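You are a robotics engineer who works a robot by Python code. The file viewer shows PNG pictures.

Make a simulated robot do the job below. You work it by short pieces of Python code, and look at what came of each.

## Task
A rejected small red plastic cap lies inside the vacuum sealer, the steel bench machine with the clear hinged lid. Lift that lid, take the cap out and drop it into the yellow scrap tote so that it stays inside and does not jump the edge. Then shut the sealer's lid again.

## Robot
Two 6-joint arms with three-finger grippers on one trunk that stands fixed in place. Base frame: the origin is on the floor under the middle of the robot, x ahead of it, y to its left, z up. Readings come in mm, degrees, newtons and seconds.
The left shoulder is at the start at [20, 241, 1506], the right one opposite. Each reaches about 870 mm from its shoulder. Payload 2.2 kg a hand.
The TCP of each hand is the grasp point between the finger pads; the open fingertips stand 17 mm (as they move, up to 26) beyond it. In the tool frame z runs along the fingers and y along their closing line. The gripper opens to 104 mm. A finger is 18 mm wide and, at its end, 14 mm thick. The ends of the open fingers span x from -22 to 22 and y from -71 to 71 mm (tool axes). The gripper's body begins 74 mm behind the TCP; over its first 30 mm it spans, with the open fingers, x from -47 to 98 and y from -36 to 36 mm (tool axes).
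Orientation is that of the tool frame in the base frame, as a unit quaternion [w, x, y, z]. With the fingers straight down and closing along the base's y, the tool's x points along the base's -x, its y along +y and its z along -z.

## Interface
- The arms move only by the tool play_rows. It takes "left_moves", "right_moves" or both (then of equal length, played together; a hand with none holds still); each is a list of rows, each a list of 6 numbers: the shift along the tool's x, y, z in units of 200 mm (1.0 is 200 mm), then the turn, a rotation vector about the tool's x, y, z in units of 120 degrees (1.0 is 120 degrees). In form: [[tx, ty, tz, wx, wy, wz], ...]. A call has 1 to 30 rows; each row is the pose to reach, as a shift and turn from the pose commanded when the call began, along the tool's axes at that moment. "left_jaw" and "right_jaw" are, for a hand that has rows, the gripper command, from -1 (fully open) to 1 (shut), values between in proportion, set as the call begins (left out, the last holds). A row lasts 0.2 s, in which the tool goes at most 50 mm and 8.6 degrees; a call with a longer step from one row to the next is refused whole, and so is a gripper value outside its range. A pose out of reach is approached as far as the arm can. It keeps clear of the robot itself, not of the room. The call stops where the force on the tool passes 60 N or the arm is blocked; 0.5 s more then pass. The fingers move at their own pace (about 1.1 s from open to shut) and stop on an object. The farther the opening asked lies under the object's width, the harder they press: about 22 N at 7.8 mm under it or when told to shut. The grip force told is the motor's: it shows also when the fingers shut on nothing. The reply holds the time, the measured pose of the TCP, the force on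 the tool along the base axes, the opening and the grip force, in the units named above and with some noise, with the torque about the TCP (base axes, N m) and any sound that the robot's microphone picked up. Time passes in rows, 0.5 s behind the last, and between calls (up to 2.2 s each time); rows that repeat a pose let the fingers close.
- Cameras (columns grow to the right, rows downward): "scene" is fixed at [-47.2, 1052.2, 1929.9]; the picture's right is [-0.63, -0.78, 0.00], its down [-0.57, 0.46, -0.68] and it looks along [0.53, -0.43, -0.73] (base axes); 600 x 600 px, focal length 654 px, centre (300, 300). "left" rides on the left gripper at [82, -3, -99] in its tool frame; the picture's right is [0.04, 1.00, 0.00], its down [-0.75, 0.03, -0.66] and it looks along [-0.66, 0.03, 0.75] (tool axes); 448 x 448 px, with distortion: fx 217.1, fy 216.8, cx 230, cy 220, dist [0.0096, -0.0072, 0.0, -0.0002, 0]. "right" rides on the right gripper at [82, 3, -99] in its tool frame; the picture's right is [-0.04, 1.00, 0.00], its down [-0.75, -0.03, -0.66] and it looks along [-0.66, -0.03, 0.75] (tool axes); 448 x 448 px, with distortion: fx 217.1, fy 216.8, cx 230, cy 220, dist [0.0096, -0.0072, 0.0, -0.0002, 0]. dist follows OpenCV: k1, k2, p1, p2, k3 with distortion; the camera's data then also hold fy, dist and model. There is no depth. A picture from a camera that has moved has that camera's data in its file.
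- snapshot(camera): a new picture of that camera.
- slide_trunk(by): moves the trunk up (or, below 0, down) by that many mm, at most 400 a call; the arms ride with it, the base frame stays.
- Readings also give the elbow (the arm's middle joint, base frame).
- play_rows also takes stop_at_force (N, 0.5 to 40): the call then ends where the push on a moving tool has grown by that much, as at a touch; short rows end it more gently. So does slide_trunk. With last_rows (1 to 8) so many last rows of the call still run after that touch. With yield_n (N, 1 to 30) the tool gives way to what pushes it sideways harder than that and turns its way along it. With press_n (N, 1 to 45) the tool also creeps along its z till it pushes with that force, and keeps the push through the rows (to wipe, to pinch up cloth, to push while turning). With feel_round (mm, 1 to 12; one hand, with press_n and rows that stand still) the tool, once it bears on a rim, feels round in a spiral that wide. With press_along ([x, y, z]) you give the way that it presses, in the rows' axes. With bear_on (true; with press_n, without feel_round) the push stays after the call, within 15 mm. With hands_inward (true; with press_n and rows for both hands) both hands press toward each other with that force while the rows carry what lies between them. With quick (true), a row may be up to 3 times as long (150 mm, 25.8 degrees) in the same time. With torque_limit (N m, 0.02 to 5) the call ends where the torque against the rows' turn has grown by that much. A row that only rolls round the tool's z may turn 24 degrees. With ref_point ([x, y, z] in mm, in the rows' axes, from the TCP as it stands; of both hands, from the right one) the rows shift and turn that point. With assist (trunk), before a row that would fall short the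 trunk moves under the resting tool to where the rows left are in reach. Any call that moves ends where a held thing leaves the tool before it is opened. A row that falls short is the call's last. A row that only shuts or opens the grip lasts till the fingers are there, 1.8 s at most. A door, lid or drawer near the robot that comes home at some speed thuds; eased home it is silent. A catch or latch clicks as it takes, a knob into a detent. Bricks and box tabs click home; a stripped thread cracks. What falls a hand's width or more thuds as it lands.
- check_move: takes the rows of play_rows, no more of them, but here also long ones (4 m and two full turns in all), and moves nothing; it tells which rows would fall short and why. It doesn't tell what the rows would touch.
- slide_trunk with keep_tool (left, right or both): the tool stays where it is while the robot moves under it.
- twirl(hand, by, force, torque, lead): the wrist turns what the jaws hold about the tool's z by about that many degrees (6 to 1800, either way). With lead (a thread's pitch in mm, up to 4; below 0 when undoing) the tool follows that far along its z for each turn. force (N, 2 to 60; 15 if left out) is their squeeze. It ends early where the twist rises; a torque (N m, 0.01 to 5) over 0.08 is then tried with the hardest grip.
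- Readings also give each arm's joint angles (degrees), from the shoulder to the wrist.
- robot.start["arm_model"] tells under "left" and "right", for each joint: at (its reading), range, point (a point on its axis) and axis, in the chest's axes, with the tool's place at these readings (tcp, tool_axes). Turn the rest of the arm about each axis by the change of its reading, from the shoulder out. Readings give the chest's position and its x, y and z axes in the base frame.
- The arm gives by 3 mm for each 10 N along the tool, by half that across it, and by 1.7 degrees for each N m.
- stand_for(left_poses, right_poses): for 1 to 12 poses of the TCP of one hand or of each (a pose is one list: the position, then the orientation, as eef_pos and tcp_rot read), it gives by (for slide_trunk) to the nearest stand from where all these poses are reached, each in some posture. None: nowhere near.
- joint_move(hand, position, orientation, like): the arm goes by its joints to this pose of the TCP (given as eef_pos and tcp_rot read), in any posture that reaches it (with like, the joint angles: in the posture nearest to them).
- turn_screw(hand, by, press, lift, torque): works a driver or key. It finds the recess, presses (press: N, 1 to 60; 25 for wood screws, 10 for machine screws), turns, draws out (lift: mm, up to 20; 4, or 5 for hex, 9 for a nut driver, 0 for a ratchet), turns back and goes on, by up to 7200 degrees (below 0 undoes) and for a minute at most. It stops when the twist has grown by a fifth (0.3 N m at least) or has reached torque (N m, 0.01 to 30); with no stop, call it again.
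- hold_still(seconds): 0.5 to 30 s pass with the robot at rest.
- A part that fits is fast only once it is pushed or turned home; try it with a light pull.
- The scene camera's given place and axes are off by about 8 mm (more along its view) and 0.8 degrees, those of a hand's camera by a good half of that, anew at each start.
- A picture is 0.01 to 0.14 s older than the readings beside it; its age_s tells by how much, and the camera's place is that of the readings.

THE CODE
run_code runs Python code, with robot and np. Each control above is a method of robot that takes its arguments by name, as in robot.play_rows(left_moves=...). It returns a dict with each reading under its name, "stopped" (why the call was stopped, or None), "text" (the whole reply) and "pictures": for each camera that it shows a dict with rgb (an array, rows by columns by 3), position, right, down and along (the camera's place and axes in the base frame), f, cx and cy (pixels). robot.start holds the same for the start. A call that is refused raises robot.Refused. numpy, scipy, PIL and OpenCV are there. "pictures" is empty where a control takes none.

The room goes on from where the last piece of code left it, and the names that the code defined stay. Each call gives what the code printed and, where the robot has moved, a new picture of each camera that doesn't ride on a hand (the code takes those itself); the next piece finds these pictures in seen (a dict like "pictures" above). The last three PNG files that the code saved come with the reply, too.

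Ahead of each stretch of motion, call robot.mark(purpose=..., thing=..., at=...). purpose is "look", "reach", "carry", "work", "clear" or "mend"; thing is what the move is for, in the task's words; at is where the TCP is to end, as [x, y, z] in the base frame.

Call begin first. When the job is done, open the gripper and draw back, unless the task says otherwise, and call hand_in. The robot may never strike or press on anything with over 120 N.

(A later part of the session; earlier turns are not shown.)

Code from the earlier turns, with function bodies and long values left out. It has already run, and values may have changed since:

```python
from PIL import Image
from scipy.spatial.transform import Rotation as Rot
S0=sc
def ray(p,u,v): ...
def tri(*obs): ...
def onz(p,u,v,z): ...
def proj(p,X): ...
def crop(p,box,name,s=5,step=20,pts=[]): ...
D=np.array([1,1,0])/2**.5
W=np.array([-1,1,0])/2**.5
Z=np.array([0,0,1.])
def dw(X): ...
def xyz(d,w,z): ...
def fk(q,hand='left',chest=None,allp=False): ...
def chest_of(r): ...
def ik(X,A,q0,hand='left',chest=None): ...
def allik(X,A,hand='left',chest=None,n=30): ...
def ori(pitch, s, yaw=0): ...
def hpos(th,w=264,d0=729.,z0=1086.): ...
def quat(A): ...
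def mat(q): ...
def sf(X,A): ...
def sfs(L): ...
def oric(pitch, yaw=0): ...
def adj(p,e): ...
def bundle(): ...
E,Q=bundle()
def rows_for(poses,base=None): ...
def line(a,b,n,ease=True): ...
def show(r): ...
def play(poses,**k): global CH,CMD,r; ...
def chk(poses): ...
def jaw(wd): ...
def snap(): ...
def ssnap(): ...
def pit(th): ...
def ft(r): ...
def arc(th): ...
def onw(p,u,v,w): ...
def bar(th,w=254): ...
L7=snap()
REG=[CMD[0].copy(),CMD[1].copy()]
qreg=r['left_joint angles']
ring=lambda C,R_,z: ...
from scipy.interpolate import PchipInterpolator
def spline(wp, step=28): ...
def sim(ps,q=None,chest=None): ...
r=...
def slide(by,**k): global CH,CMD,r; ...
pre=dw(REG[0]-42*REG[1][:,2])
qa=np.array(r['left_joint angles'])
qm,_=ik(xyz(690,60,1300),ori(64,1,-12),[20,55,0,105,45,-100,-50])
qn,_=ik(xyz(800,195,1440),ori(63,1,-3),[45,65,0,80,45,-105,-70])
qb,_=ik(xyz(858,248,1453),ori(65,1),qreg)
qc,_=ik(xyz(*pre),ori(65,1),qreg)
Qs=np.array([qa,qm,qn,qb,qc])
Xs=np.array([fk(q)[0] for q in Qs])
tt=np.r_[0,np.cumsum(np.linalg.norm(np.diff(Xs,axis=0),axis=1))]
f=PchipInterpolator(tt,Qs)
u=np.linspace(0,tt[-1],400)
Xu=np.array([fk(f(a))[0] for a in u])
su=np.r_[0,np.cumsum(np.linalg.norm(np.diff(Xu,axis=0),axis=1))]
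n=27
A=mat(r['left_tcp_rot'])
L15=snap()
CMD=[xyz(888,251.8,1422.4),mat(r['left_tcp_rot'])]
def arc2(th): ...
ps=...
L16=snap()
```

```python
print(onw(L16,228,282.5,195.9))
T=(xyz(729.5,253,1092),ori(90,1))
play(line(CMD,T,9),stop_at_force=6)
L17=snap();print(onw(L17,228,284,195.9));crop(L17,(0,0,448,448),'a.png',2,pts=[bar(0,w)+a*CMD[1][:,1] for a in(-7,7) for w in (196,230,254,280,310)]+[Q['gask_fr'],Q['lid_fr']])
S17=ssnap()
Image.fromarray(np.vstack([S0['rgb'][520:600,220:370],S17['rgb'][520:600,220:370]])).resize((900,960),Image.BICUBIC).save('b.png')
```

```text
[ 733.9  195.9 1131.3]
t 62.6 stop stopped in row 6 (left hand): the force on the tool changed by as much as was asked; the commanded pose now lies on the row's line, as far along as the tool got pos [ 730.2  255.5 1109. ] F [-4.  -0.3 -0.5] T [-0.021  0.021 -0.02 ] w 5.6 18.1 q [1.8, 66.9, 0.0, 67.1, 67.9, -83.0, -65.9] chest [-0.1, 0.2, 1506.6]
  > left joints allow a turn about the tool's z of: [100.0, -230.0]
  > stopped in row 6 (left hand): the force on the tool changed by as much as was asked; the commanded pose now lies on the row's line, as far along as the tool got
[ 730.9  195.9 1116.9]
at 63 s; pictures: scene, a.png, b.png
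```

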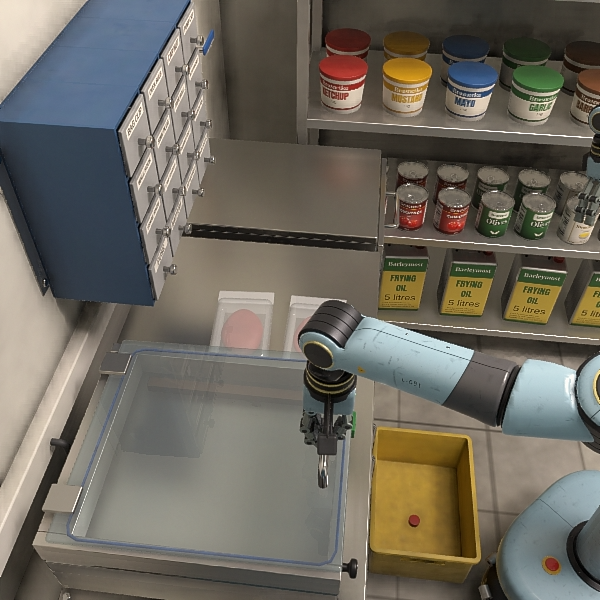

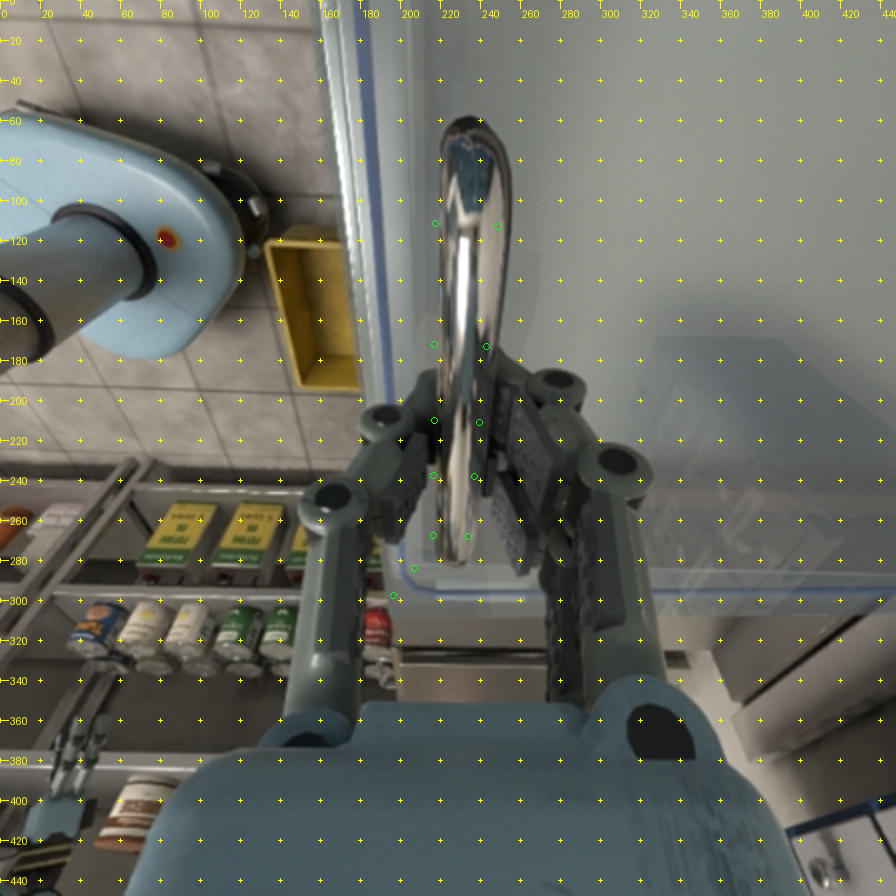

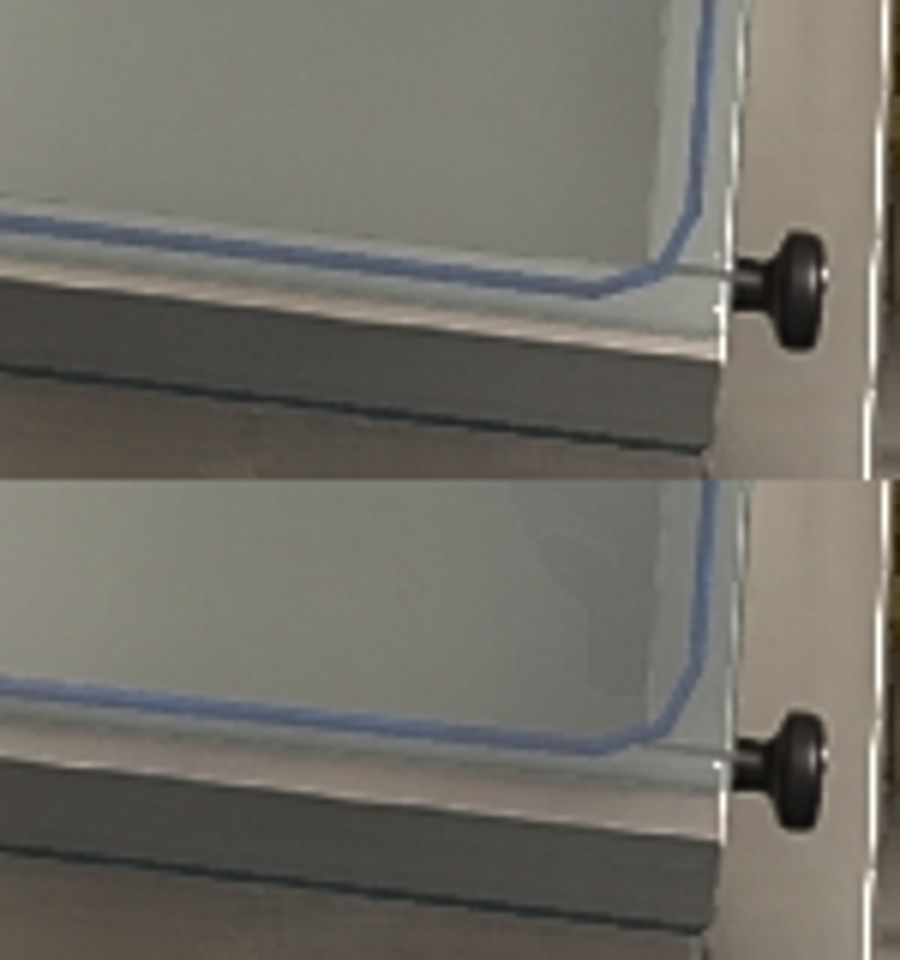

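```python
T=(CMD[0]+xyz(-2.5,0,-18),CMD[1])
play(line(CMD,T,6),stop_at_force=12)
L18=snap();print(onw(L18,228,284,195.9));crop(L18,(0,0,448,448),'a.png',2,pts=[bar(0,w)+a*CMD[1][:,1] for a in(-7,7) for w in (196,230,254,280,310)]+[Q['gask_fr'],Q['lid_fr']])
S18=ssnap()
Image.fromarray(np.vstack([S0['rgb'][520:600,220:370],S18['rgb'][520:600,220:370]])).resize((900,960),Image.BICUBIC).save('b.png')
```

```text
t 64.5 stop stopped in row 6 (left hand): the held thing left the tool; the commanded pose is now the measured one pos [ 726.9  255.4 1092.9] F [-1.2  0.5  1.4] T [-0.021 -0.021 -0.02 ] w 4.5 18.8 q [2.4, 64.8, 0.0, 65.5, 65.8, -81.9, -67.1] chest [-0.1, 0.2, 1506.6]
  > left joints allow a turn about the tool's z of: [100.0, -240.0]
  > stopped in row 6 (left hand): the held thing left the tool; the commanded pose is now the measured one
[ 730.9  195.9 1100.5]
at 64 s; pictures: scene, a.png, b.png
```

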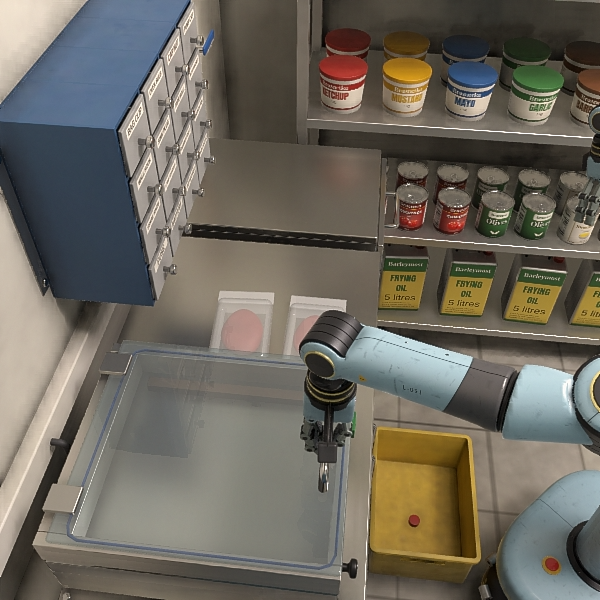

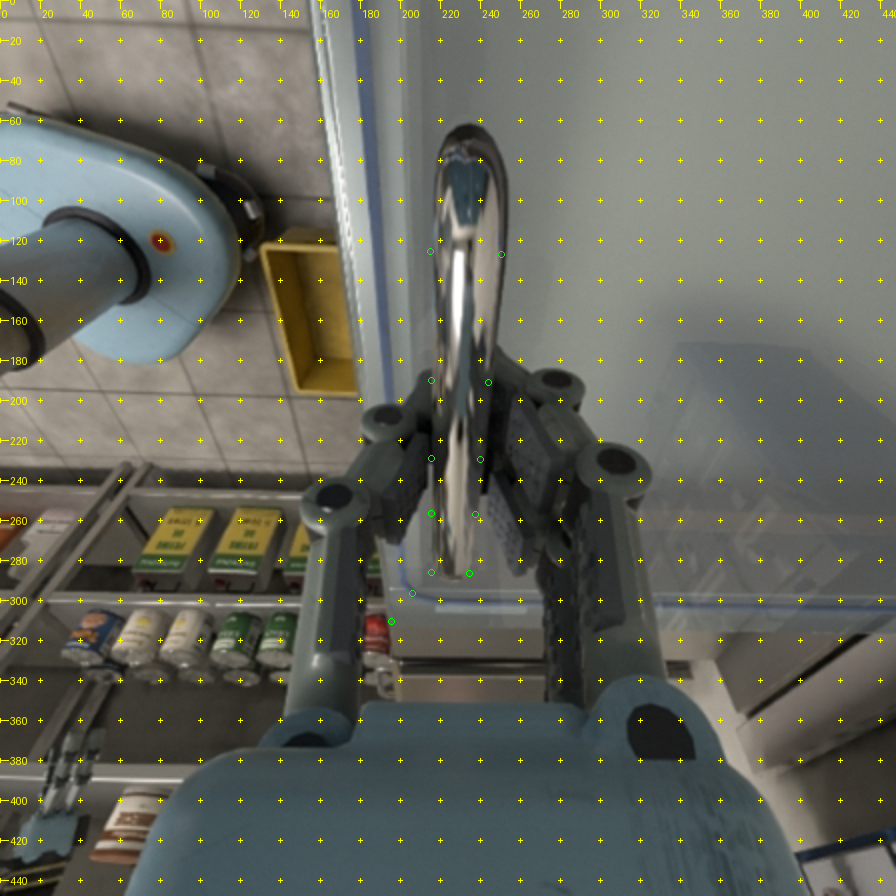

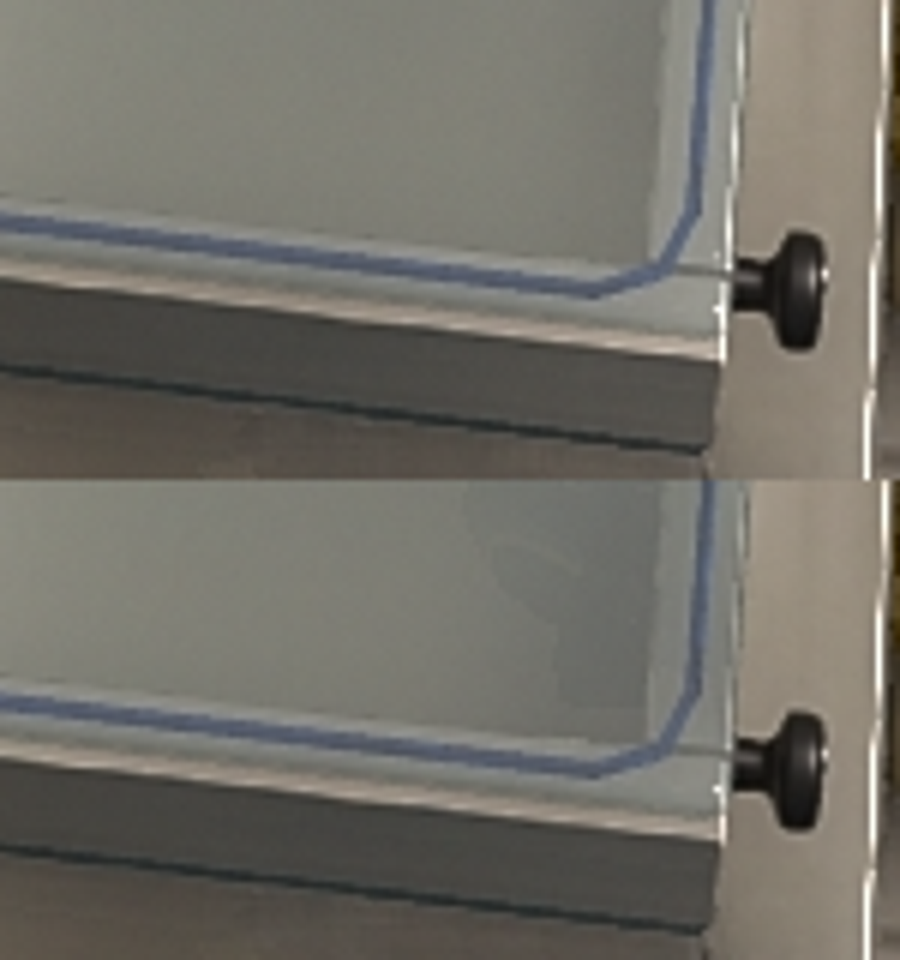

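```python
X,A=CMD
T=(xyz(690,150,1215),ori(86,1))
robot.mark(purpose='clear',thing="the sealer lid's handle",at=[float(v) for v in T[0]])
s0=dw(X+2*Z)
ps=[(X,A),(X+.5*Z,A),(X+1*Z,A),(X+2*Z,A)]+spline([[*s0,90,0],[726,250,1150,90,0],[712,210,1195,88,0],[690,150,1215,86,0]],24)
t=robot.check_move(left_moves=rows_for(ps))['text'];print(t)
if t.startswith('every row'):
    play(ps,left_jaw=-1)
S19=ssnap();L19=snap()
crop(L19,(0,0,448,448),'a.png',2,pts=[bar(0,w)+a*D for a in(-7,7) for w in (196,230,254,280,310)]+[Q['gask_fr'],Q['lid_fr']])
Image.fromarray(np.hstack([S0['rgb'][440:600,270:370],S19['rgb'][440:600,270:370]])).resize((1200,960),Image.BICUBIC).save('b.png')
Image.fromarray(np.clip(np.abs(S0['rgb'].astype(int)-S19['rgb'])*4,0,255).astype('uint8')).resize((900,900)).save('c.png')
```

```text
every row is in reach
t 68.7 stop None pos [ 691.2  148.6 1214.6] F [-0.1  0.1 -1.4] T [0.014 0.028 0.01 ] w 104.1 0.0 q [2.8, 74.1, 0.0, 93.3, 71.0, -91.0, -42.0] chest [0.1, 0.3, 1506.6]
  > left joints allow a turn about the tool's z of: [130.0, -210.0]
at 69 s; pictures: scene, a.png, b.png, c.png
```

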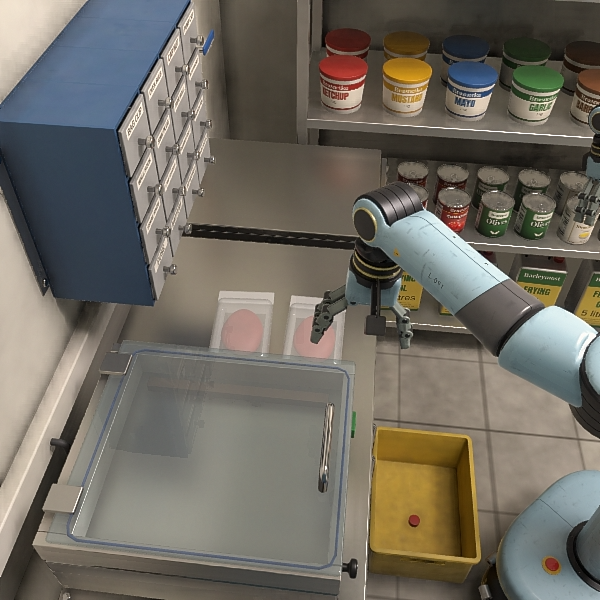

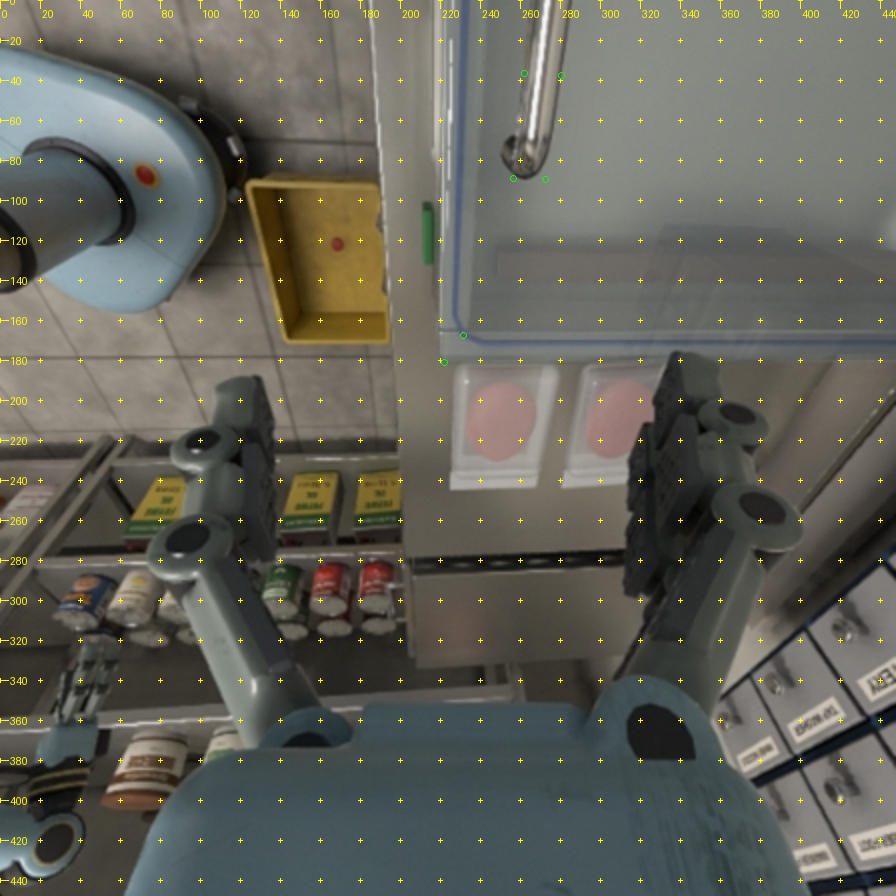

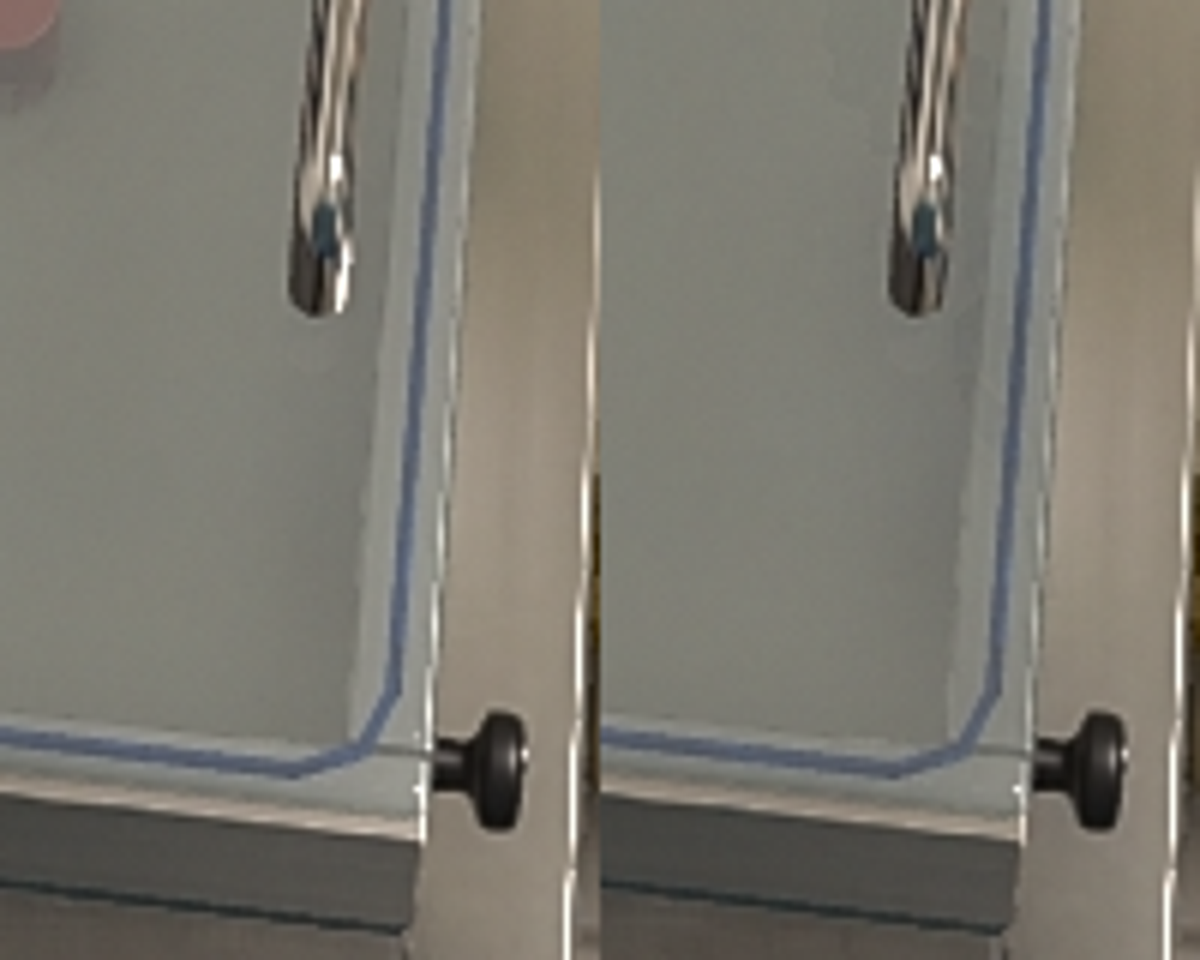

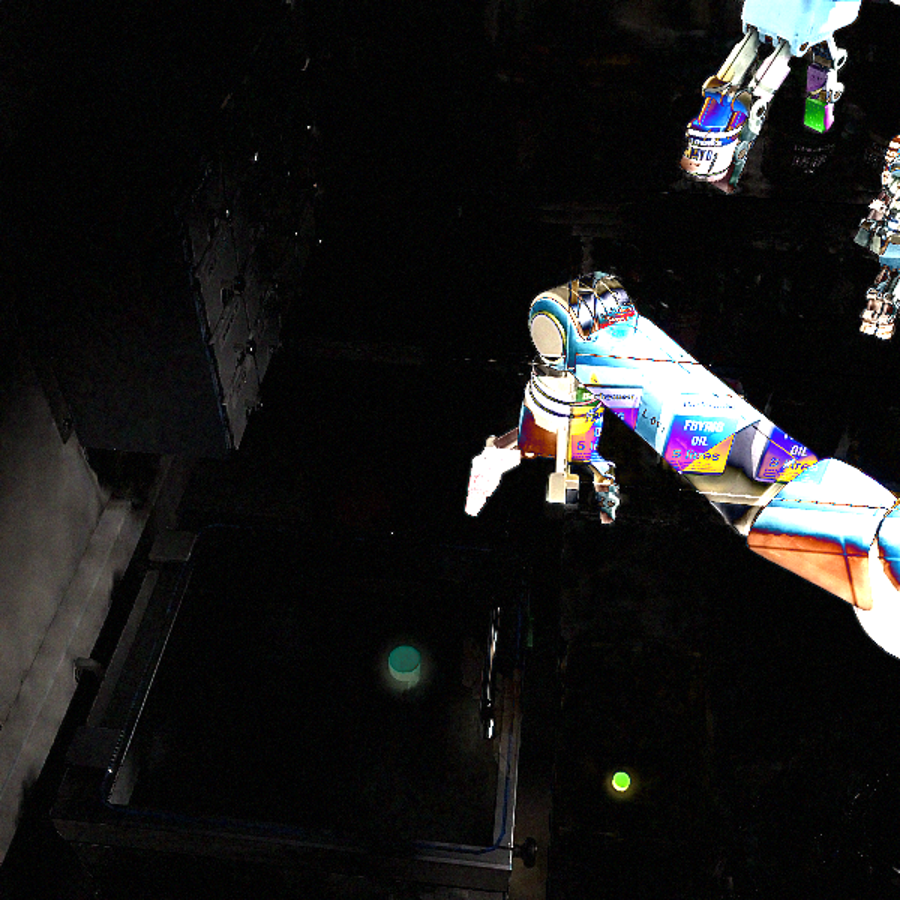

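Request:
hand_in()

```text
Handed in.
```

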